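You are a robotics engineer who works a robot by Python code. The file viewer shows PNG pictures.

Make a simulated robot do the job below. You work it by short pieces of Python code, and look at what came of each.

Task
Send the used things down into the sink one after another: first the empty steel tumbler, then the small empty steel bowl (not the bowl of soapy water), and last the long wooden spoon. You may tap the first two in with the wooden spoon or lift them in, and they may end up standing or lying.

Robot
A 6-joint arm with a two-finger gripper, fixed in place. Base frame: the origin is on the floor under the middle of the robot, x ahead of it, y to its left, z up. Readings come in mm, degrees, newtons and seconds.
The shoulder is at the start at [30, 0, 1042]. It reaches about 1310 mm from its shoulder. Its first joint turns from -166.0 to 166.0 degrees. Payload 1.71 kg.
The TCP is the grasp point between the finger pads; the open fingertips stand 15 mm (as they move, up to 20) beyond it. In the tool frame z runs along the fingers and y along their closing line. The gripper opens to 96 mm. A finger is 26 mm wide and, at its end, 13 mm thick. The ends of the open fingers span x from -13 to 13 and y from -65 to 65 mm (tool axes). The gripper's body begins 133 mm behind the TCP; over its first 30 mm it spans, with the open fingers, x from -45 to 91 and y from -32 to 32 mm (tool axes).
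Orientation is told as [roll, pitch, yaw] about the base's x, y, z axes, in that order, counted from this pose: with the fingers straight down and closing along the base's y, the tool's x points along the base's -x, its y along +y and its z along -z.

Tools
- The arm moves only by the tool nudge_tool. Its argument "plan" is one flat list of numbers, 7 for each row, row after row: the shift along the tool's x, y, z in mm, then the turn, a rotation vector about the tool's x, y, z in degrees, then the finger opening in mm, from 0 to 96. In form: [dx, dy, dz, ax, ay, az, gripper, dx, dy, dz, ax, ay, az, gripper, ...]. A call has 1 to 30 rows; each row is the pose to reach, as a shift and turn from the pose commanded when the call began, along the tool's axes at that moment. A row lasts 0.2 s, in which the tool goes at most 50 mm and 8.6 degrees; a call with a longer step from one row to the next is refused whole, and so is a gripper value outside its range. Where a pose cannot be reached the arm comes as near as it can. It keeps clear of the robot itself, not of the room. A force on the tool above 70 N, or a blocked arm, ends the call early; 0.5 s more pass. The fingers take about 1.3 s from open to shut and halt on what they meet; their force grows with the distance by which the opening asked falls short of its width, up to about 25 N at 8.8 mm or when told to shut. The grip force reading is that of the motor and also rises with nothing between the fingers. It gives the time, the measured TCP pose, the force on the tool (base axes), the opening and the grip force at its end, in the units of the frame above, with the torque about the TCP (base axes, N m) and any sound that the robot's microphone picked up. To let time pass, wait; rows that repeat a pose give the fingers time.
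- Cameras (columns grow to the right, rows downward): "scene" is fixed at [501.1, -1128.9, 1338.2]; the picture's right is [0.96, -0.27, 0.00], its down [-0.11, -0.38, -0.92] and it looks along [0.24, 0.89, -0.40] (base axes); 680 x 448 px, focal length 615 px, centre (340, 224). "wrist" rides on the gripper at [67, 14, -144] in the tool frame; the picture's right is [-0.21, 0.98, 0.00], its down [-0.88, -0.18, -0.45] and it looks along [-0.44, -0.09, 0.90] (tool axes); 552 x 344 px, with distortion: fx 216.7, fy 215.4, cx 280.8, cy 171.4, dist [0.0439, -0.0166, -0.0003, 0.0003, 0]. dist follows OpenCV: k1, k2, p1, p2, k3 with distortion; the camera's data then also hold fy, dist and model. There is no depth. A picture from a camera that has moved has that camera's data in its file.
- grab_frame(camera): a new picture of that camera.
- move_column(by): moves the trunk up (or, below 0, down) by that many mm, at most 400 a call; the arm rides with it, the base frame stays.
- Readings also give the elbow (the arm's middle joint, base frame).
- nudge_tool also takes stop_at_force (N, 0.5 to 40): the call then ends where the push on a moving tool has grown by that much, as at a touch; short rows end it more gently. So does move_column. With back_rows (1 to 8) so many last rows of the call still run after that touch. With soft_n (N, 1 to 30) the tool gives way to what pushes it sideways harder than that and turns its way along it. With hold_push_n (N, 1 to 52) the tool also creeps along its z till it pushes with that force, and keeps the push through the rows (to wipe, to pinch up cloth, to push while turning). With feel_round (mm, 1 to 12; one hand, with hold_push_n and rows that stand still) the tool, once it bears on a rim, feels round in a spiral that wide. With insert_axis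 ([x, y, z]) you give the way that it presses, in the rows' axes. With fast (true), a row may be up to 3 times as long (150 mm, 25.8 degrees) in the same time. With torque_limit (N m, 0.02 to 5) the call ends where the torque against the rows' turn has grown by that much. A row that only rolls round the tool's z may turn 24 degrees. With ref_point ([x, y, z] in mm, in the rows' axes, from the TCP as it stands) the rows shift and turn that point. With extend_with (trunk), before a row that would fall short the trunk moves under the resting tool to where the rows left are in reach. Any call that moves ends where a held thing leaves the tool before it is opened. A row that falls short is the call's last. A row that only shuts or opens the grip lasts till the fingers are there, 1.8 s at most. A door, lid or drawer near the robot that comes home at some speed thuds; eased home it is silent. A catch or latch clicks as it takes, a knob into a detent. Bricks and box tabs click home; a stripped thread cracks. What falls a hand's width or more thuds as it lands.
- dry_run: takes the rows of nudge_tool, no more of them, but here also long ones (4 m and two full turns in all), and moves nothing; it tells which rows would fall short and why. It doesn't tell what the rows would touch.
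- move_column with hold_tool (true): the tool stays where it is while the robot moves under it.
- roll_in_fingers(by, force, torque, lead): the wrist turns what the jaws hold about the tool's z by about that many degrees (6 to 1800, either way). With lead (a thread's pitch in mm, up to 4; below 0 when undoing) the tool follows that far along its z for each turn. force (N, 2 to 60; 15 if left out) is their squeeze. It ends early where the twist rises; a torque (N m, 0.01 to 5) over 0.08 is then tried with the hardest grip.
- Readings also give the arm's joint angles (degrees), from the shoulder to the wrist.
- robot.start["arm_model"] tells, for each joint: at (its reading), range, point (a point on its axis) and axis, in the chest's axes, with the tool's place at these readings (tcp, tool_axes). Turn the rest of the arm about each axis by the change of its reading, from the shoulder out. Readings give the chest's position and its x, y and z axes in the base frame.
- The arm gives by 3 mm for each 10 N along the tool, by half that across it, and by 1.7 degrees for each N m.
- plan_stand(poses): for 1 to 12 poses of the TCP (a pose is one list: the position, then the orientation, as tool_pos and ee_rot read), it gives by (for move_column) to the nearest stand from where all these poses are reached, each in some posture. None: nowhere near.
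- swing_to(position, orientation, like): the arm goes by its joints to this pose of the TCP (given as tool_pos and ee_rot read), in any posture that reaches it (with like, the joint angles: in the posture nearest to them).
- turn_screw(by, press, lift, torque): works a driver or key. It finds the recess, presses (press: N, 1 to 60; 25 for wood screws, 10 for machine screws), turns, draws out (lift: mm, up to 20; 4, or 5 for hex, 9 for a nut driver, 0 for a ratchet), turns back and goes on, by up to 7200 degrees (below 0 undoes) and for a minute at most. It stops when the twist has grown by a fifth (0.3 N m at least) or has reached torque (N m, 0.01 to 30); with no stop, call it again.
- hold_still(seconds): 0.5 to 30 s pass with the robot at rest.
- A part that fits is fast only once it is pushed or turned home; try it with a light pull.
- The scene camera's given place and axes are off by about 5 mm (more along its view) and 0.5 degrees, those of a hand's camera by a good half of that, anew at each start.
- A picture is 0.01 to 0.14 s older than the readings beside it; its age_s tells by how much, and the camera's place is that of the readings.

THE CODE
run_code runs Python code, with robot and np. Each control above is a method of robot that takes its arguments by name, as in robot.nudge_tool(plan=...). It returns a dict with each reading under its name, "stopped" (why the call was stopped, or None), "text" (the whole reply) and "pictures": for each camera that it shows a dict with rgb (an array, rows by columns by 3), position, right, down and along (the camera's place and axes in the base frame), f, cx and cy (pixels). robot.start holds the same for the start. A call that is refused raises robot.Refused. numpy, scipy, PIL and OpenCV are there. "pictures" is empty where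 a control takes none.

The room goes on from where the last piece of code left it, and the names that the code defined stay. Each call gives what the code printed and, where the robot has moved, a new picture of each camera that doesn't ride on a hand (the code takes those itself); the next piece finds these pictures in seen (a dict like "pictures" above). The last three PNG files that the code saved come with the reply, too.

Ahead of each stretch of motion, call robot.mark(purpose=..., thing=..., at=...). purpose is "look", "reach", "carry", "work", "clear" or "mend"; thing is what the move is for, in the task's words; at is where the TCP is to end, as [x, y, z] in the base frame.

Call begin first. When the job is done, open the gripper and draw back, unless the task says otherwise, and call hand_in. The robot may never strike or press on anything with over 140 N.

Request:
begin()

```text
The code runs in /workdir/runs/start0.
t: 0.0
tool_pos: [554.1, 71.5, 1167.3]
ee_rot: [0.0, 0.1, 0.0]
contact_force: [0.0, 0.1, -0.5]
torque: [0.0, 0.03, -0.01]
opening: 96.0
finger_force: 0.0
joint angles: [-8.1, -4.6, 0.0, 104.1, -0.1, 89.2, 8.1]
elbow: [-11.6, -5.9, 1540.4]
trunk travel left (down, up): [-209.0, 181.0]
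chest position: [15.8, 0.0, 1042.0]
chest axes: [[0.9999, -0.0002, -0.0156], [0.0002, 1.0, 0.0], [0.0156, 0.0, 0.9999]]
at 0 s; pictures: scene
```

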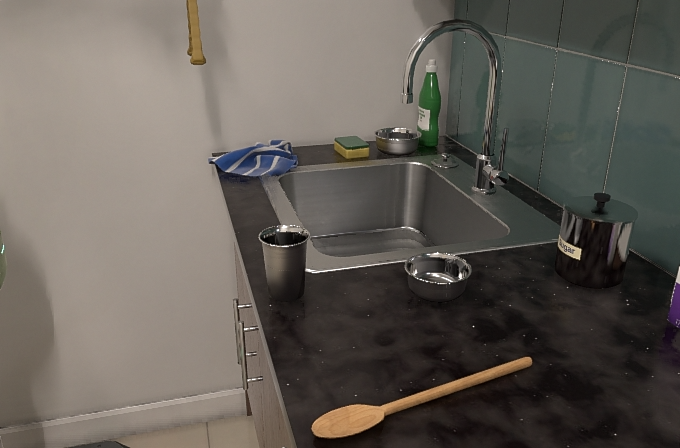

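```python
from PIL import Image
import cv2, json
print({k:v for k,v in robot.start.items() if k not in('pictures',)})
for k,p in robot.start['pictures'].items():
    print(k,{a:b for a,b in p.items() if a!='rgb'})
r=robot.grab_frame(camera='wrist')
print(r['text'])
w0=r['pictures']['wrist']
print({a:b for a,b in w0.items() if a!='rgb'})
s0=robot.grab_frame(camera='scene')['pictures']['scene']
Image.fromarray(w0['rgb']).resize((1104,688),Image.LANCZOS).save('w0.png')
Image.fromarray(s0['rgb']).resize((1360,896),Image.LANCZOS).save('s0.png')
```

```text
{'stopped': None, 'text': 't: 0.0\ntool_pos: [554.1, 71.5, 1167.3]\nee_rot: [0.0, 0.1, 0.0]\ncontact_force: [0.0, 0.1, -0.5]\ntorque: [0.0, 0.03, -0.01]\nopening: 96.0\nfinger_force: 0.0\njoint angles: [-8.1, -4.6, 0.0, 104.1, -0.1, 89.2, 8.1]\nelbow: [-11.6, -5.9, 1540.4]\ntrunk travel left (down, up): [-209.0, 181.0]\nchest position: [15.8, 0.0, 1042.0]\nchest axes: [[0.9999, -0.0002, -0.0156], [0.0002, 1.0, 0.0], [0.0156, 0.0, 0.9999]]', 't': 0.0, 'tool_pos': [554.1, 71.5, 1167.3], 'ee_rot': [0.0, 0.1, 0.0], 'contact_force': [0.0, 0.1, -0.5], 'torque': [0.0, 0.03, -0.01], 'opening': 96.0, 'finger_force': 0.0, 'joint angles': [-8.1, -4.6, 0.0, 104.1, -0.1, 89.2, 8.1], 'elbow': [-11.6, -5.9, 1540.4], 'trunk travel left (down, up)': [-209.0, 181.0], 'chest position': [15.8, 0.0, 1042.0], 'chest axes': [[0.9999, -0.0002, -0.0156], [0.0002, 1.0, 0.0], [0.0156, 0.0, 0.9999]], 'arm_model': {'at': [-8.12, -4.57, 0.0, 104.14, -0.11, 89.17, 8.13], 'range': [[-164.0, 164.0], [-52.0, 84.0], [0.0, 0.0], [28.0, 167.0], [-164.0, 164.0], [-115.0, 115.0], [-172.0, 172.0]], 'point': [[16.5, 0.0, -177.4], [13.7, 0.0, 0.6], [-0.4, -1.7, 149.7], [-33.4, -5.7, 497.6], [410.7, 57.5, 392.0], [509.7, 71.6, 393.5], [511.6, 71.6, 328.5]], 'axis':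 [[0.0156, 0.0, -0.9999], [0.0, 0.0, 0.0], [0.0, 0.0, 0.0], [0.0, 0.0, 0.0], [0.9899, 0.1413, 0.0154], [-0.1412, 0.99, -0.004], [0.0301, 0.0002, -0.9996]], 'slides': [False, False, False, False, False, False, False], 'tcp': [517.3, 71.7, 141.6], 'tool_axes': [[-0.9996, 0.0001, -0.0301], [0.0001, 1.0, 0.0002], [0.0301, 0.0002, -0.9996]]}}
scene {'position': array([  501.1, -1128.9,  1338.2]), 'right': array([ 0.9638, -0.2667,  0.    ]), 'down': array([-0.1055, -0.3814, -0.9184]), 'along': array([ 0.245 ,  0.8851, -0.3957]), 'f': 615.4, 'cx': 340.0, 'cy': 224.0, 'age_s': 0.063}
wrist {'position': array([ 488.3,   85.1, 1312.4]), 'right': array([0.2066, 0.9784, 0.0012]), 'down': array([ 0.8764, -0.1857,  0.4443]), 'along': array([ 0.435 , -0.0907, -0.8959]), 'f': 216.7, 'cx': 280.8, 'cy': 171.4, 'fy': 215.4, 'dist': array([ 0.0439, -0.0166, -0.0003,  0.0003,  0.    ]), 'model': 'radial', 'age_s': 0.046}
taken
{'position': array([ 488.3,   85.1, 1312.4]), 'right': array([0.2066, 0.9784, 0.0012]), 'down': array([ 0.8764, -0.1857,  0.4443]), 'along': array([ 0.435 , -0.0907, -0.8959]), 'f': 216.7, 'cx': 280.8, 'cy': 171.4, 'fy': 215.4, 'dist': array([ 0.0439, -0.0166, -0.0003,  0.0003,  0.    ]), 'model': 'radial', 'age_s': 0.046}
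at 0 s; pictures: w0.png, s0.png
```

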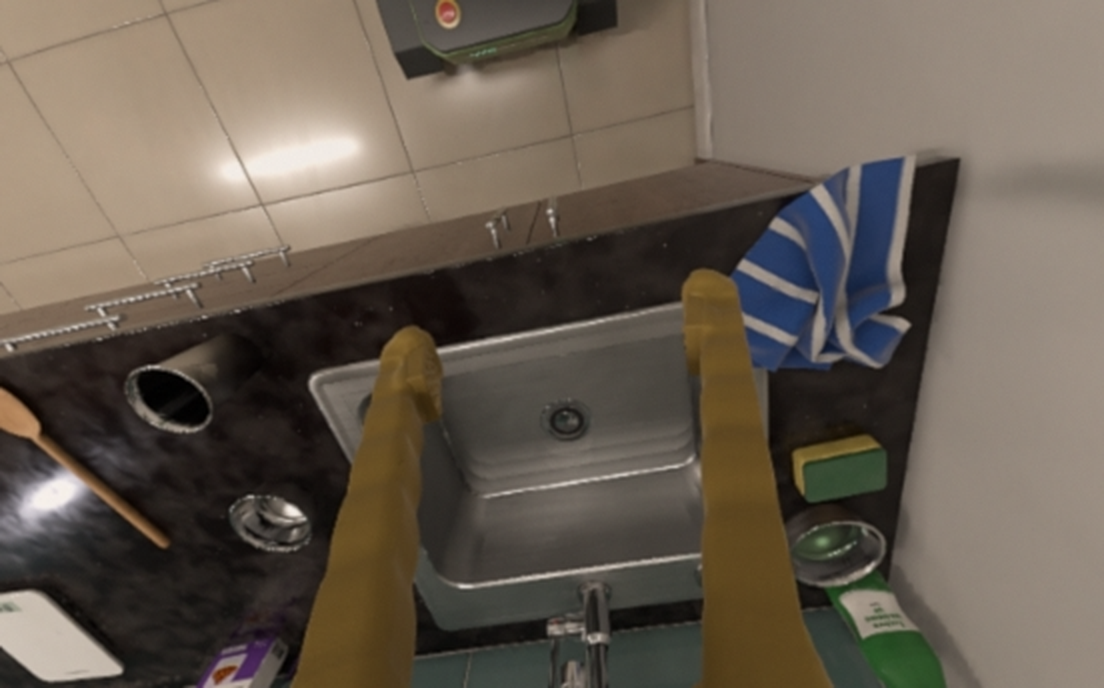

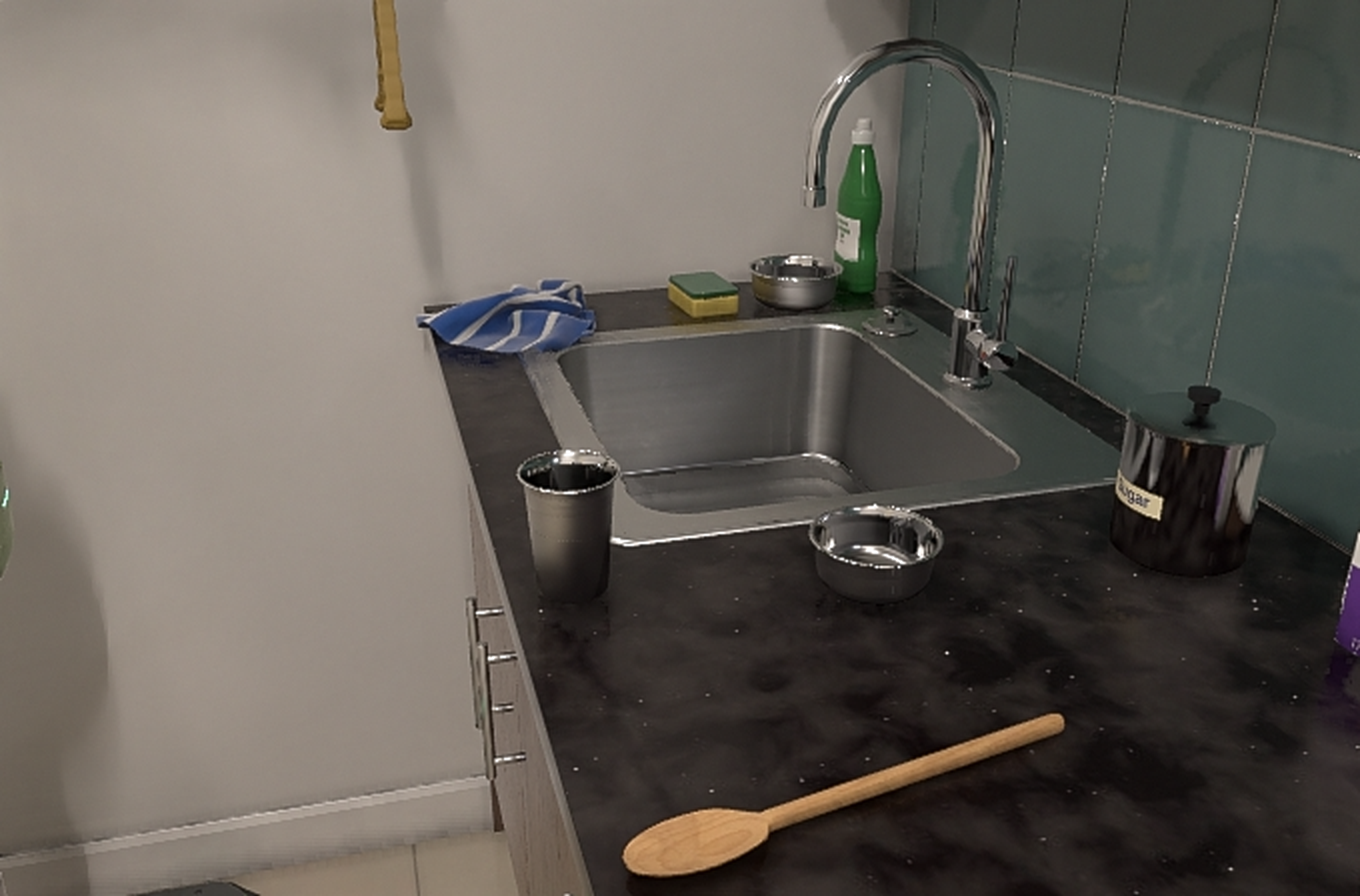

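```python
from scipy.spatial.transform import Rotation as Rot
from scipy.optimize import least_squares
np.set_printoptions(precision=1,suppress=True)
def ray(p,u,v):
    if 'dist' in p:
        K=np.array([[p['f'],0,p['cx']],[0,p['fy'],p['cy']],[0,0,1]])
        x,y=cv2.undistortPoints(np.array([[[u,v]]],float),K,np.array(p['dist'],float))[0,0]
    else:
        x=(u-p['cx'])/p['f'];y=(v-p['cy'])/p['f']
    d=x*np.array(p['right'])+y*np.array(p['down'])+np.array(p['along'])
    return np.array(p['position'],float),d/np.linalg.norm(d)
def proj(p,X):
    X=np.atleast_2d(np.array(X,float))-p['position']
    c=np.stack([X@p['right'],X@p['down'],X@p['along']],1)
    if 'dist' in p:
        K=np.array([[p['f'],0,p['cx']],[0,p['fy'],p['cy']],[0,0,1]])
        return cv2.projectPoints(c,np.zeros(3),np.zeros(3),K,np.array(p['dist'],float))[0][:,0]
    return np.stack([p['cx']+p['f']*c[:,0]/c[:,2],p['cy']+p['f']*c[:,1]/c[:,2]],1)
def onz(p,u,v,z):
    o,d=ray(p,u,v);return o+d*(z-o[2])/d[2]
def tri(*obs):
    A=np.zeros((3,3));b=np.zeros(3);rs=[ray(*o) for o in obs]
    for o,d in rs:
        M=np.eye(3)-np.outer(d,d);A+=M;b+=M@o
    X=np.linalg.solve(A,b)
    return X,[round(float(np.linalg.norm(np.cross(X-o,d))),1) for o,d in rs]
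def crop(p,box,name,s=6,pts=None,gamma=1.0,step=10):
    x0,y0,x1,y1=box
    im=p['rgb'][y0:y1,x0:x1]
    im=(255*(im/255.)**gamma).astype(np.uint8)
    im=cv2.resize(im,None,fx=s,fy=s,interpolation=cv2.INTER_CUBIC)
    for x in range((x0//step+1)*step,x1,step):
        X=int((x-x0+.5)*s);cv2.line(im,(X,0),(X,8),(255,255,0),1);cv2.putText(im,str(x),(X-12,20),0,.35,(255,255,0),1)
    for y in range((y0//step+1)*step,y1,step):
        Y=int((y-y0+.5)*s);cv2.line(im,(0,Y),(8,Y),(255,255,0),1);cv2.putText(im,str(y),(10,Y+4),0,.35,(255,255,0),1)
    if pts is not None:
        for u,v in proj(p,pts):
            cv2.circle(im,(int((u-x0+.5)*s),int((v-y0+.5)*s)),1,(255,0,0),-1)
    Image.fromarray(im).save(name)
crop(s0,(240,205,490,315),'a.png',5,gamma=.7)
crop(w0,(0,150,200,300),'b.png',6,gamma=.7)
crop(w0,(150,130,400,330),'c.png',5,gamma=.8)
```

```text
at 0 s; pictures: a.png, b.png, c.png
```

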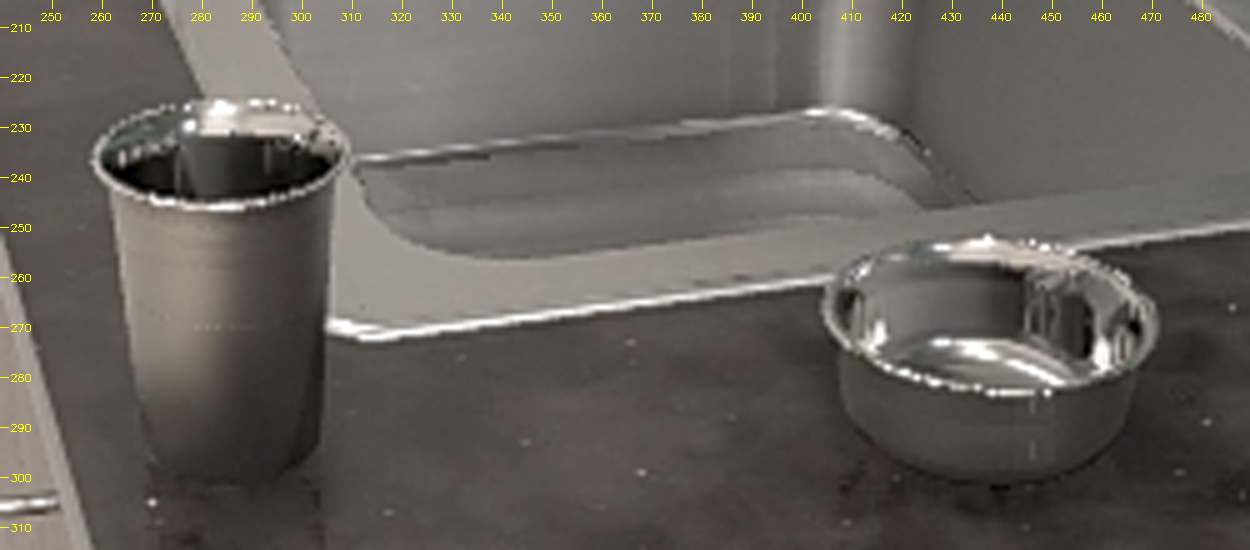

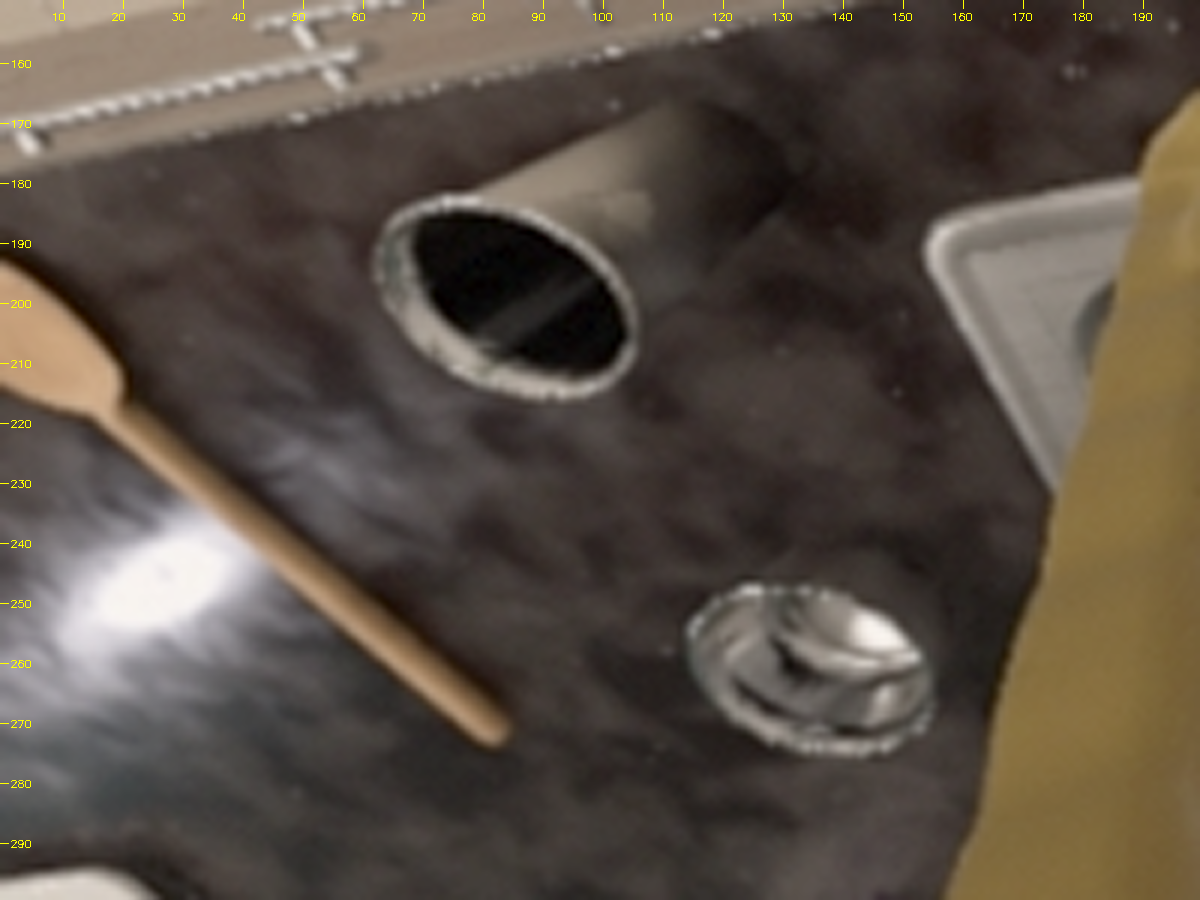

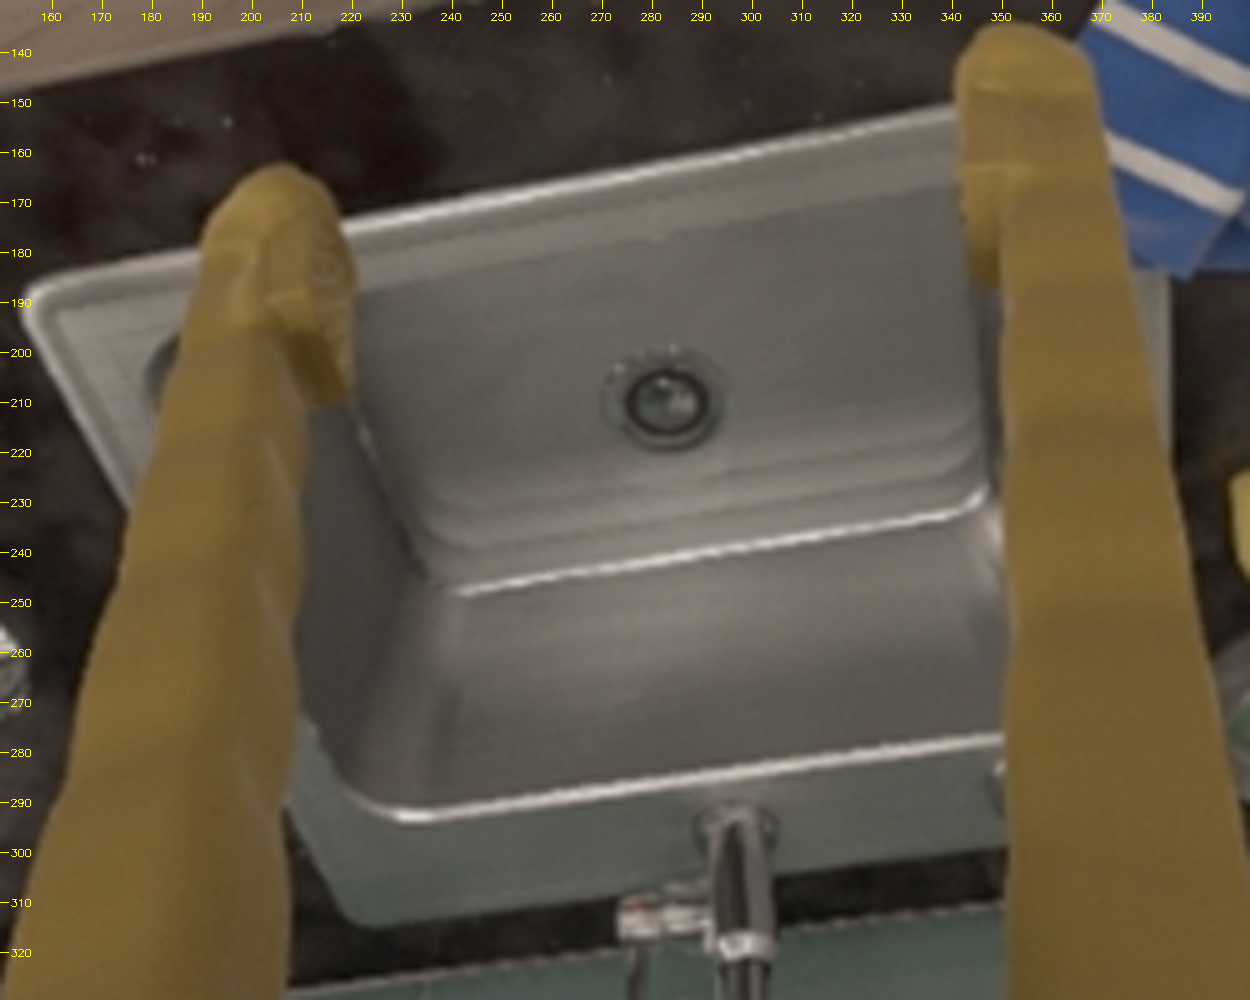

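```python
def c2p(box,s,pts): return [(box[0]+x/s-.5,box[1]+y/s-.5) for x,y in pts]
def fitcircle(obs,x0):
    def res(q):
        out=[]
        for p,pts in obs:
            t=np.linspace(0,2*np.pi,720)
            C=np.stack([q[0]+q[3]*np.cos(t),q[1]+q[3]*np.sin(t),q[2]+0*t],1)
            uv=proj(p,C)
            for u,v in pts:
                X=onz(p,u,v,q[2]); s=np.sign(np.hypot(X[0]-q[0],X[1]-q[1])-q[3])
                out.append(s*np.min(np.hypot(uv[:,0]-u,uv[:,1]-v)))
        return np.array(out)
    r=least_squares(res,x0,diff_step=1e-3)
    return r.x,np.sqrt(np.mean(r.fun**2))
ts=c2p((240,205),5,[(92,160),(350,152),(220,211),(222,99),(130,195),(310,191),(135,117),(310,113)])
tw=c2p((0,150),6,[(373,262),(450,193),(550,220),(620,278),(638,335),(555,400),(450,372),(400,328)])
bs=c2p((240,205),5,[(822,305),(1160,325),(985,237),(1000,396),(880,372),(1110,376),(880,251),(1100,260)])
bw=c2p((0,150),6,[(685,640),(770,584),(860,600),(920,650),(934,700),(850,756),(760,738),(705,690)])
print('tumbler',fitcircle([(s0,ts),(w0,tw)],[620,-250,1000,38]))
print('bowl',fitcircle([(s0,bs),(w0,bw)],[820,-250,950,48]))
print('spoon end',tri((s0,531,361),(w0,83,272)))
print('spoon neck',tri((s0,384,410.5),(w0,19,218)))
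print('sink corner',tri((s0,309,271),(w0,155,189)))
print('sponge corner',tri((s0,368.5,145),(w0,404,251)))
print('spout',tri((s0,407,103),(w0,297.5,318)))
crop(s0,(380,0,600,260),'a.png',4,gamma=.7)
crop(s0,(290,340,550,448),'b.png',5,gamma=.7)
crop(w0,(260,200,480,344),'c.png',6,gamma=.7)
```

```text
tumbler (array([ 639.4, -318.2,  967.9,   37.8]), np.float64(0.5185128442022543))
bowl (array([ 861.8, -371.8,  911.5,   50.8]), np.float64(0.7804871678212367))
spoon end (array([ 900.9, -576. ,  874.4]), [1.9, 1.9])
spoon neck (array([ 694.4, -612.9,  874.5]), [0.6, 0.6])
sink corner (array([ 688.6, -257.5,  870.7]), [1.4, 1.4])
sponge corner (array([970.7, 300.7, 906.6]), [1.0, 1.0])
spout (array([ 952.9,   22.9, 1060.3]), [13.6, 13.6])
at 0 s; pictures: a.png, b.png, c.png
```

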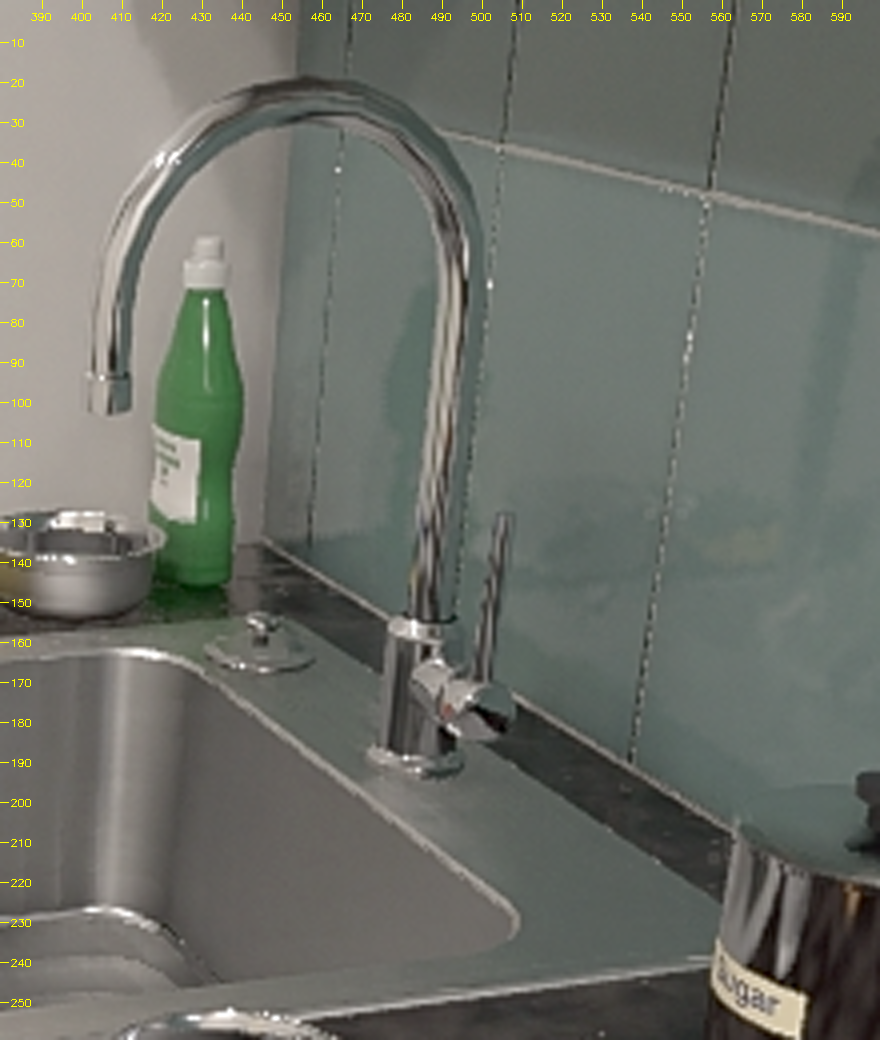

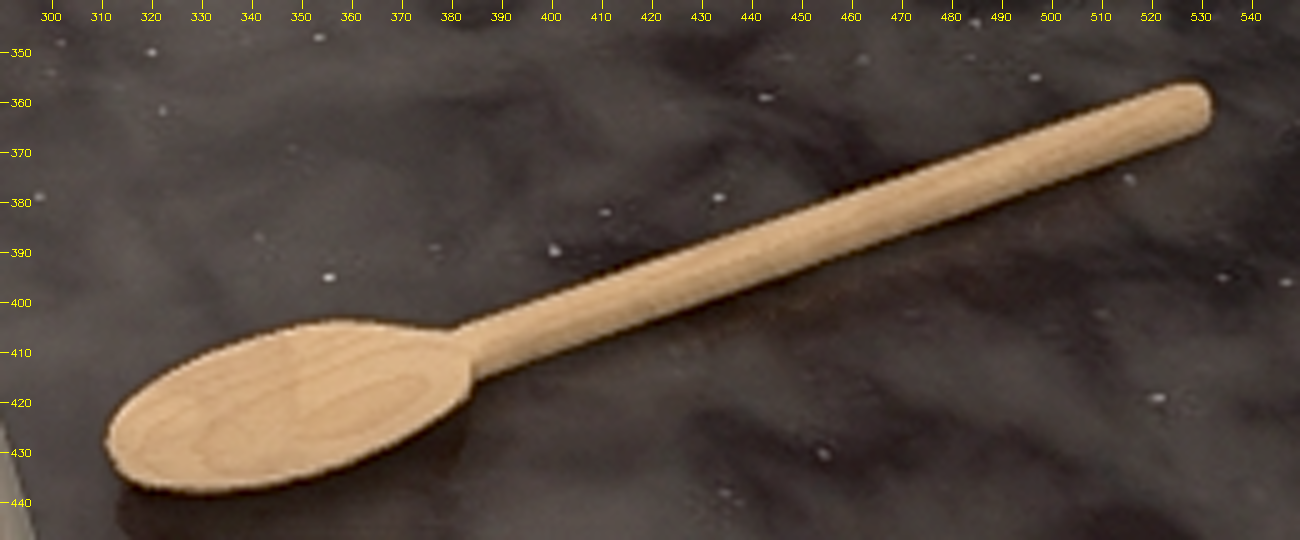

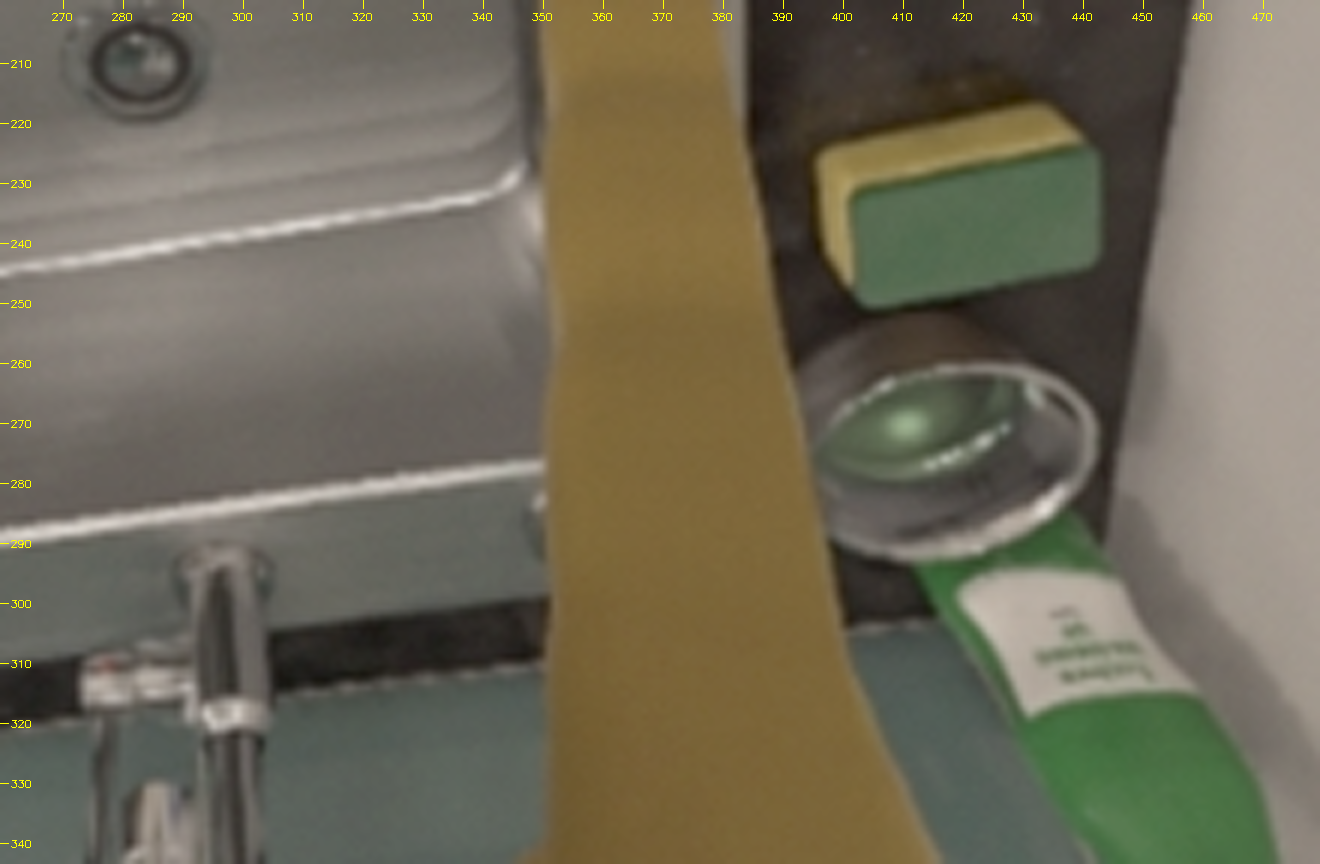

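```python
print('spout',tri((s0,407,103),(w0,286,331)))
print('tap base',tri((s0,484,189),(w0,297,295)))
for uv in [(280,181),(312,240),(342,256.5),(420,247.5),(509,230),(460,190),(412,162),(330,168)]: print('scene rim',uv,onz(s0,*uv,870))
for uv in [(179,206),(222,187.5),(280,177),(340,166),(212,276),(232,293),(300,283),(350,277)]: print('wrist rim',uv,onz(w0,*uv,870))
print('floor corner',tri((s0,412,228),(w0,346,229)))
for z in (680,700,720,740):
    print(z,'drain',onz(w0,283,210,z),'ledge',onz(w0,290,240.5,z),onz(w0,235,243,z),onz(s0,350,232,z),onz(s0,428,240,z),'inner',onz(w0,290,225,z),onz(s0,350,244,z))
print('spoon tip',onz(s0,311,428,876),'tumbler base front',onz(s0,286,301,868),'bowl base front',onz(s0,438,301,868))
print('counter edge',onz(s0,250,280,868),onz(s0,296,445,868),onz(w0,100,158,868))
print('sugar',onz(s0,592,287,868),'purple',onz(s0,670,325,868))
```

```text
spout (array([ 948. ,   -1. , 1073.5]), [4.6, 4.6])
tap base (array([1136.6,    0.7,  875.8]), [3.5, 3.5])
scene rim (280, 181) [724.8 195.4 870. ]
scene rim (312, 240) [ 722.5 -138.8  870. ]
scene rim (342, 256.5) [ 756.8 -218.1  870. ]
scene rim (420, 247.5) [ 899.2 -220.4  870. ]
scene rim (509, 230) [1089.6 -193.9  870. ]
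scene rim (460, 190) [1096.6   30.4  870. ]
scene rim (412, 162) [1070.   249.1  870. ]
scene rim (330, 168) [859.5 257.3 870. ]
wrist rim (179, 206) [ 744.6 -223.4  870. ]
wrist rim (222, 187.5) [ 716.1 -104.1  870. ]
wrist rim (280, 177) [716.9  35.5 870. ]
wrist rim (340, 166) [717.3 173.1 870. ]
wrist rim (212, 276) [1000.4 -230.2  870. ]
wrist rim (232, 293) [1086.8 -195.8  870. ]
wrist rim (300, 283) [1086.1   18.7  870. ]
wrist rim (350, 277) [1089.4  168.2  870. ]
floor corner (array([1058.5,  203.9,  707.9]), [2.2, 2.2])
680 drain [948.4  -3.2 680. ] ledge [1095.4   -6.1  680. ] [1063.2 -216.8  680. ] [919.8 285.2 680. ] [1097.3  184.2  680. ] inner [1020.6    8.3  680. ] [899.  214.2 680. ]
700 drain [933.9  -0.4 700. ] ledge [1076.2   -3.2  700. ] [1045.  -207.2  700. ] [907.  242.3 700. ] [1079.2  144.3  700. ] inner [1003.8   10.7  700. ] [886.9 173.4 700. ]
720 drain [919.3   2.4 720. ] ledge [1057.    -0.3  720. ] [1026.8 -197.7  720. ] [894.3 199.3 720. ] [1061.1  104.4  720. ] inner [987.   13.2 720. ] [874.8 132.6 720. ]
740 drain [904.8   5.2 740. ] ledge [1037.8    2.6  740. ] [1008.7 -188.1  740. ] [881.6 156.3 740. ] [1043.    64.5  740. ] inner [970.1  15.6 740. ] [862.7  91.8 740. ]
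spoon tip [ 609.8 -619.8  876. ] tumbler base front [ 636.7 -336.2  868. ] bowl base front [ 855.9 -396.9  868. ]
counter edge [ 593.8 -256.3  868. ] [ 590.7 -631.7  868. ] [ 590.8 -337.6  868. ]
sugar [1104.9 -421.4  868. ] purple [1141.7 -544.2  868. ]
at 0 s; pictures: none, as the robot has not moved
```

```python
R0=np.diag([-1.,1,-1])
def Rof(rpy): return Rot.from_euler('xyz',rpy,degrees=True).as_matrix()@R0
last=dict(robot.start)
def show(r):
    print({k:r.get(k) for k in('t','tool_pos','ee_rot','contact_force','torque','opening','finger_force','stopped')})
    for l in r['text'].split('\n'):
        if not l.startswith(('t:','tool_pos','ee_rot','contact_force','torque','opening','finger_force','chest','trunk')): print('  ',l)
def make(wps,rpy=None,grip=96,g0=None,vmax=42,acc=14,blend=60,rspan=(0,1),gspan=(0,1),vend=0,p0=None,rpy0=None):
    """rows along a corner-blended path with eased speed; turn and opening change on the way"""
    p0=np.array(last['tool_pos'] if p0 is None else p0,float); Ra=Rof(last['ee_rot'] if rpy0 is None else rpy0)
    Rb=Ra if rpy is None else Rof(rpy)
    P=[p0]+[np.array(w,float) for w in wps]
    pts=[P[0]]
    for i in range(1,len(P)-1):
        a,b,c=P[i-1],P[i],P[i+1]
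        la,lc=np.linalg.norm(a-b),np.linalg.norm(c-b)
        bl=blend[i-1] if np.ndim(blend) else blend
        da=min(bl,la*(.9 if i==1 else .5));dc=min(bl,lc*(.9 if i==len(P)-2 else .5))
        A=b+(a-b)/la*da;C=b+(c-b)/lc*dc
        for t in np.linspace(0,1,20): pts.append((1-t)**2*A+2*t*(1-t)*b+t*t*C)
    pts.append(P[-1]);pts=np.array(pts)
    S=np.r_[0,np.cumsum(np.linalg.norm(np.diff(pts,axis=0),axis=1))];L=S[-1]
    rv=Rot.from_matrix(Ra.T@Rb).as_rotvec(degrees=True)
    sm=lambda u,sp:(lambda x:x*x*(3-2*x))(np.clip((u-sp[0])/(sp[1]-sp[0]),0,1))
    for n in range(1,200):
        k=np.arange(n);v=np.minimum(vmax,np.minimum(acc*(k+.6),vend+acc*(n-1-k+.5)))
        if v.sum()<L: continue
        s=np.cumsum(v)/v.sum()
        f=sm(s,rspan)
        if np.max(np.diff(np.r_[0,f]))*np.linalg.norm(rv)<8: break
    X=np.stack([np.interp(s*L,S,pts[:,j]) for j in range(3)],1)
    g=np.full(n,float(grip)) if g0 is None else g0+(grip-g0)*sm(s,gspan)
    rows=np.c_[(X-p0)@Ra,f[:,None]*rv,g]
    return rows,X
def run(rows,**kw):
    global last
    assert len(rows)<=30,len(rows)
    r=robot.nudge_tool(plan=[float(x) for x in np.array(rows).ravel()],**kw);last=r;show(r);return r
def dry(rows): print(robot.dry_run(plan=[float(x) for x in np.array(rows).ravel()])['text'])
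def pic(c): return robot.grab_frame(camera=c)['pictures'][c]
def circ(c,r,n=60):
    t=np.linspace(0,2*np.pi,n);return np.stack([c[0]+r*np.cos(t),c[1]+r*np.sin(t),c[2]+0*t],1)
print(robot.plan_stand(poses=[[639,-318,945,0,0,0],[810,150,775,0,0,0],[862,-327,895,0,0,0],[830,60,725,0,0,0],[730,-606,888,0,0,10],[880,-97,715,0,0,30]])['text'])
rows,X=make([[636,-305,1100],[639,-318,1030]],rpy=[0,0,0])
print(len(rows));dry(rows)
```

```text
by: 0.0
14
every row is in reach
at 0 s; pictures: scene
```

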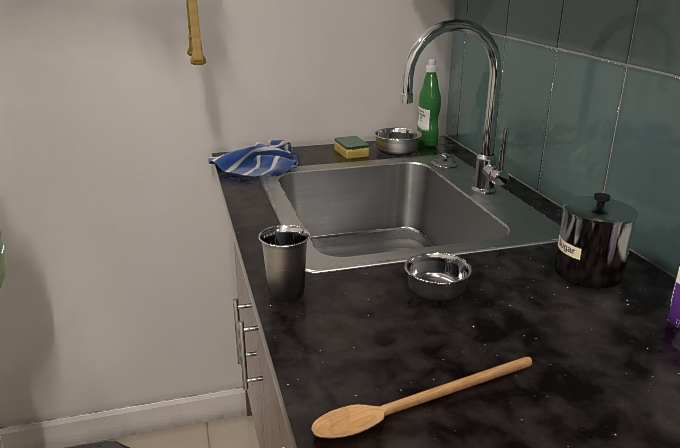

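```python
robot.mark(purpose='reach',thing='empty steel tumbler',at=[639,-318,940])
rows,X=make([[637,-310,1080],[639,-318,1015]],rpy=[0,0,0])
run(rows)
w1=pic('wrist');s1=pic('scene');p1=dict(last)
crop(w1,(0,0,552,344),'a.png',3,pts=np.r_[circ([639.4,-318.2,967.9],37.8),circ([861.8,-371.8,911.5],50.8)],gamma=.7,step=20)
crop(s1,(220,100,380,315),'b.png',5,pts=[last['tool_pos']],gamma=.7)
```

```text
{'t': 4.0, 'tool_pos': [639.1, -318.1, 1016.5], 'ee_rot': [0.0, 0.1, 0.0], 'contact_force': [0.2, 0.8, 0.6], 'torque': [-0.01, -0.01, 0.04], 'opening': 96.0, 'finger_force': 0.1, 'stopped': None}
   joint angles: [28.3, 20.1, 0.0, 120.3, 0.4, 89.3, -28.3]
   elbow: [183.3, -82.4, 1509.2]
   joints allow a turn about the tool's z of: [200.0, -140.0]
at 4 s; pictures: scene, a.png, b.png
```

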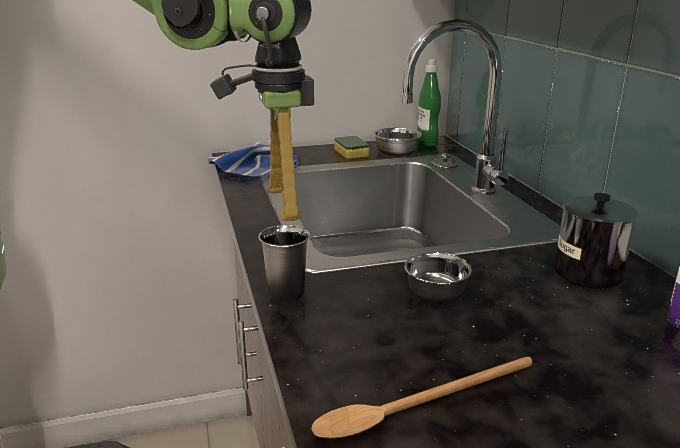

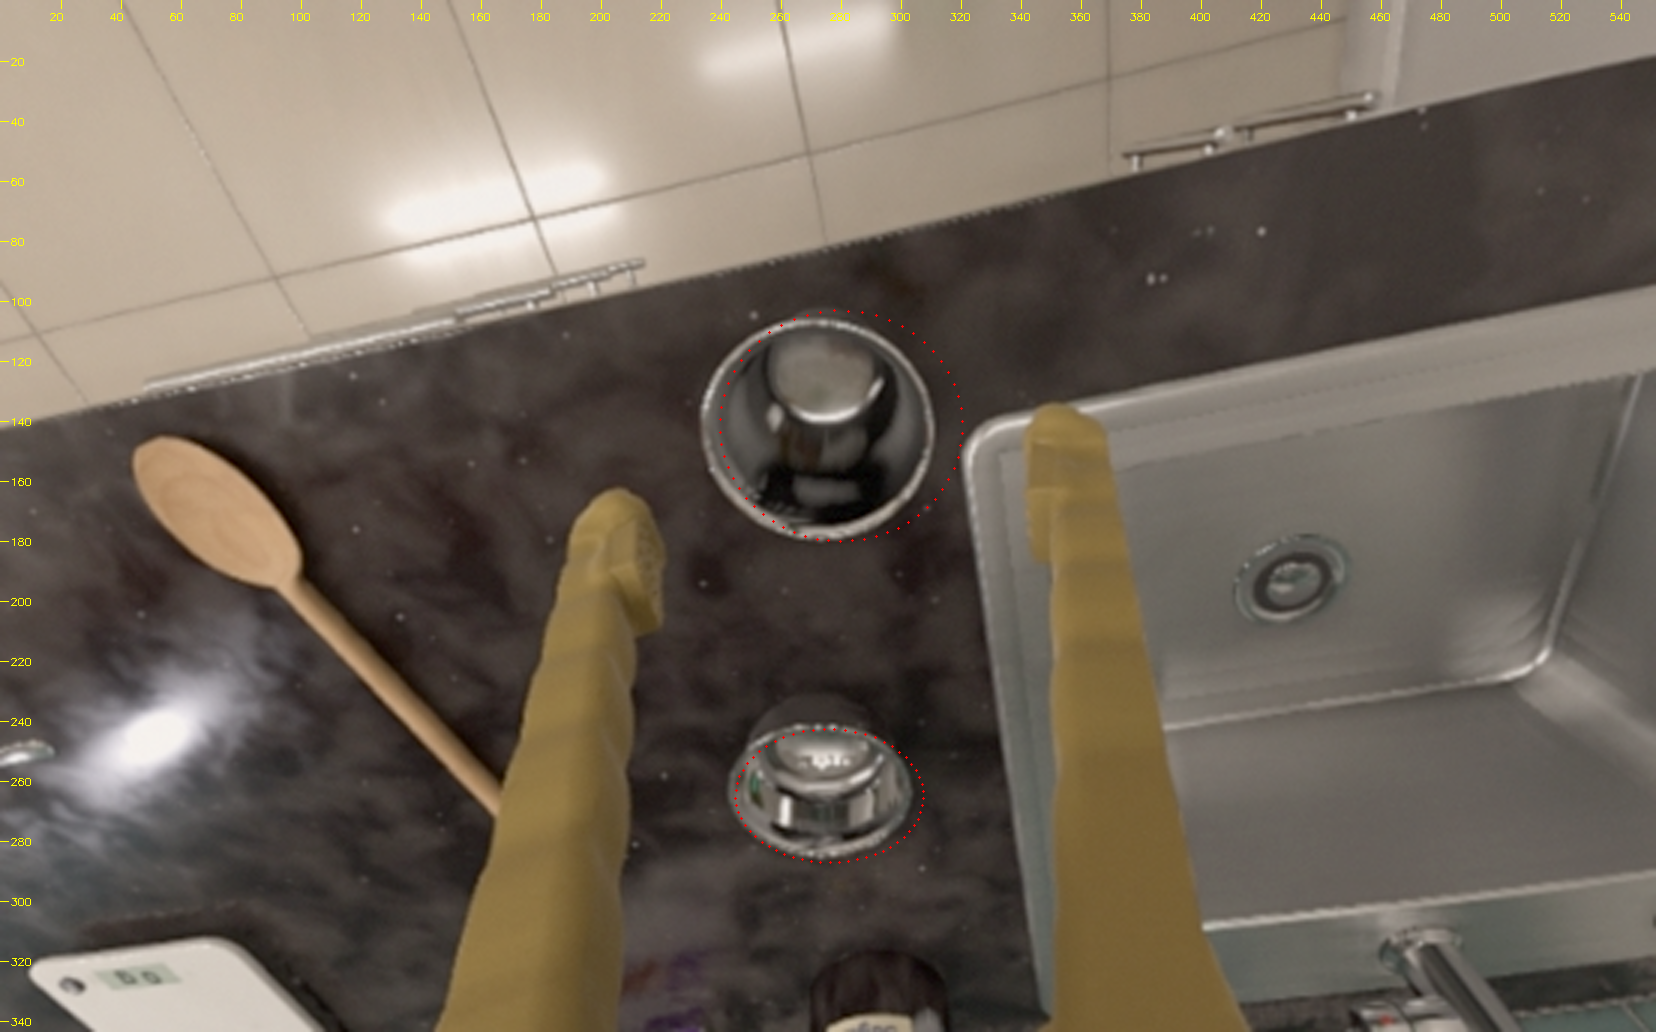

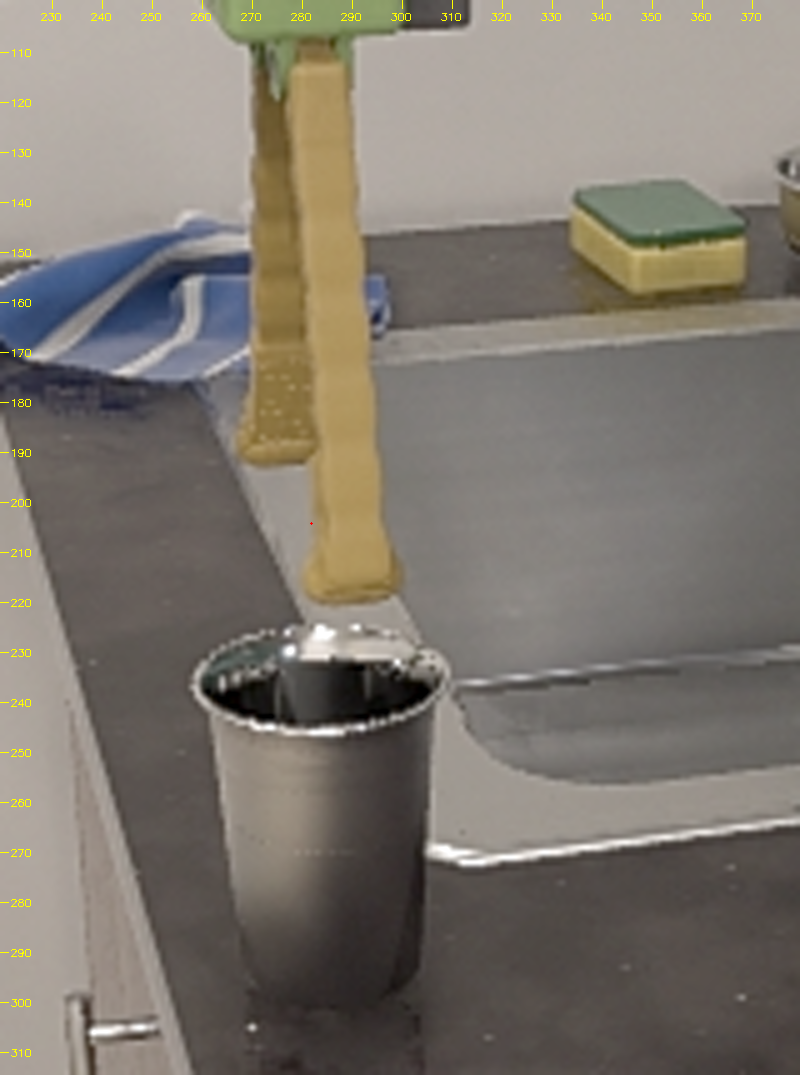

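```python
from scipy import ndimage as ndi
def specks(p,th=14):
    g=p['rgb'].astype(float).mean(2)
    d=ndi.gaussian_filter(g,.7)-ndi.median_filter(g,9)
    ring=ndi.maximum_filter(g,footprint=(lambda r:(r>3.5)&(r<5.5))(np.hypot(*np.mgrid[-6:7,-6:7])))
    m=(d==ndi.maximum_filter(d,5))&(d>th)&(ring<ndi.gaussian_filter(g,.7))&(ndi.median_filter(g,9)<75)
    out=[]
    for y,x in zip(*np.nonzero(m)):
        if 2<x<g.shape[1]-3 and 2<y<g.shape[0]-3:
            w=np.clip(d[y-2:y+3,x-2:x+3]-d[y,x]*.3,0,None);cy,cx=ndi.center_of_mass(w);out.append((x-2+cx,y-2+cy,d[y,x]))
    return out
for n,p in(('w0',w0),('w1',w1),('s0',s0)):
    print(n)
    for u,v,a in sorted(specks(p,8 if n=='w0' else 12),key=lambda q:onz(p,q[0],q[1],862)[1]):
        X=onz(p,u,v,862)
        if 590<X[0]<1100: print('  %.1f %.1f a%.0f'%(u,v,a),X[:2])
crop(w1,(190,95,380,300),'a.png',6,gamma=.7)
```

```text
w0
  8.3 279.1 a19 [ 891.7 -829.8]
  11.2 225.7 a8 [ 716.9 -670.2]
  47.4 224.8 a19 [ 733.6 -577.1]
  55.3 228.0 a18 [ 747.2 -564.5]
  48.0 212.9 a9 [ 700.7 -550.7]
  65.0 231.1 a13 [ 761.7 -547. ]
  127.8 271.2 a57 [ 935.4 -466.5]
  124.7 248.0 a70 [ 849.5 -428.8]
  146.7 266.4 a67 [ 929.2 -404.7]
  118.3 155.3 a36 [ 594.4 -301.4]
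  207.2 289.2 a8 [1063.2 -270.6]
  211.1 275.6 a13 [1007.5 -237.8]
  178.3 161.3 a18 [ 634.4 -180.7]
  194.9 153.9 a17 [ 625.  -137.8]
  222.6 216.9 a15 [ 804.8 -134.4]
  273.3 203.3 a12 [790.7   2.6]
  286.3 210.4 a32 [819.   30.2]
  268.8 129.6 a9 [604.7  35.1]
  332.0 122.2 a18 [616.8 167.1]
  352.0 215.1 a12 [867.7 192. ]
  351.6 190.1 a10 [792.  196.1]
  379.6 106.3 a9 [605.  262.8]
  431.9 202.5 a9 [867.8 384.4]
  431.7 263.1 a47 [1085.5  401.6]
w1
  3.1 272.1 a17 [ 821.6 -905.8]
  10.7 169.9 a13 [ 632.7 -728.4]
  46.5 204.2 a15 [ 698.4 -717. ]
  132.9 205.3 a21 [ 729.1 -584.2]
  118.2 176.0 a23 [ 674.7 -578.9]
  117.2 124.8 a26 [ 602.  -538.2]
  126.9 133.7 a14 [ 616.1 -532. ]
  156.6 154.1 a13 [ 652.8 -506.1]
  182.9 179.3 a13 [ 700.2 -485.9]
  220.9 258.2 a18 [ 875.6 -483.2]
  174.0 153.0 a15 [ 656.1 -480.9]
  188.2 111.3 a16 [ 603.7 -437.1]
  253.0 257.5 a42 [ 886.8 -423.3]
  234.0 194.0 a18 [ 742.6 -416.5]
  253.9 246.1 a56 [ 859.2 -414.1]
  265.9 241.9 a41 [ 853.6 -390.1]
  257.8 138.2 a74 [ 659. -355.]
  306.9 289.0 a17 [ 996.9 -337. ]
  308.4 169.0 a15 [ 722.6 -291.5]
  332.3 223.3 a13 [ 835.5 -266.9]
  352.2 250.0 a13 [ 905.6 -237.6]
  351.6 190.0 a15 [ 774.  -229.7]
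  403.1 76.3 a15 [ 619.1 -157.1]
  420.1 76.7 a43 [ 624.1 -136.7]
  415.2 188.1 a16 [ 790.5 -132.1]
  421.0 182.9 a26 [ 782.7 -124. ]
  427.0 195.7 a40 [ 809.1 -113.2]
  429.6 188.6 a34 [ 796.1 -110.3]
  445.9 191.0 a19 [805.7 -85.4]
s0
  614.9 434.1 a80 [ 930.6 -702. ]
  434.8 438.4 a14 [ 738.5 -655.7]
  521.1 419.1 a36 [ 844.4 -653.5]
  454.4 430.4 a21 [ 764.2 -650. ]
  648.0 389.9 a14 [1018.4 -648.7]
  652.1 376.1 a34 [1042.4 -627.5]
  546.8 395.9 a30 [ 895.  -625.9]
  534.0 395.1 a20 [ 881.1 -620.6]
  625.9 372.9 a25 [1015.3 -613.3]
  564.9 374.7 a22 [ 939.5 -596.2]
  647.1 348.0 a59 [1078.9 -575.3]
  550.3 364.1 a24 [ 934.4 -572. ]
  400.4 389.6 a39 [ 731.7 -568.7]
  355.3 395.0 a53 [ 676.5 -563.7]
  433.2 378.9 a42 [ 777.9 -560.2]
  410.6 382.0 a19 [ 748.7 -558.4]
  631.5 340.7 a17 [1070.6 -555.4]
  496.5 354.9 a26 [ 877.9 -535.9]
  442.6 359.0 a24 [ 806.2 -525.3]
  287.5 384.0 a60 [ 602.7 -521.9]
  591.3 329.0 a19 [1036.1 -515.8]
  297.4 378.8 a25 [ 616.5 -515.2]
  535.5 338.0 a39 [ 948.6 -514.8]
  484.7 344.2 a26 [ 874.5 -509.6]
  523.7 335.2 a36 [ 936.6 -504.3]
  322.1 361.6 a17 [ 654.3 -489.1]
  353.4 347.0 a28 [ 702.4 -468.7]
  473.0 326.0 a95 [ 879.9 -464.7]
  319.9 349.9 a33 [ 657.7 -463.3]
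  301.7 348.2 a13 [ 635.3 -453. ]
  509.7 305.0 a43 [ 959.1 -427. ]
  274.2 337.0 a20 [ 604.5 -417.2]
  553.9 294.0 a33 [1042.  -415.7]
  531.8 296.9 a32 [1004.2 -414.5]
  501.2 301.1 a16 [ 952.6 -413.4]
  567.1 287.0 a48 [1074.7 -401.8]
  367.8 315.0 a33 [ 745.6 -397.2]
  527.5 287.1 a16 [1014.3 -385.5]
  297.1 316.0 a18 [ 645.8 -372.5]
  480.9 289.0 a23 [ 940.4 -371.3]
  532.8 279.9 a16 [1035.2 -366.7]
  317.2 307.0 a13 [ 680.  -355.7]
  367.7 298.9 a26 [ 759.7 -353.2]
  270.0 305.0 a58 [ 613.1 -331.4]
  543.0 266.0 a25 [1078.3 -327.9]
  498.9 268.0 a22 [1003.1 -314.4]
  486.0 266.0 a21 [ 985.7 -302.1]
  529.9 257.9 a19 [1073.6 -294.8]
  365.7 272.9 a14 [ 782.3 -271.9]
  340.8 233.0 a27 [ 785.9 -105.4]
at 4 s; pictures: a.png
```

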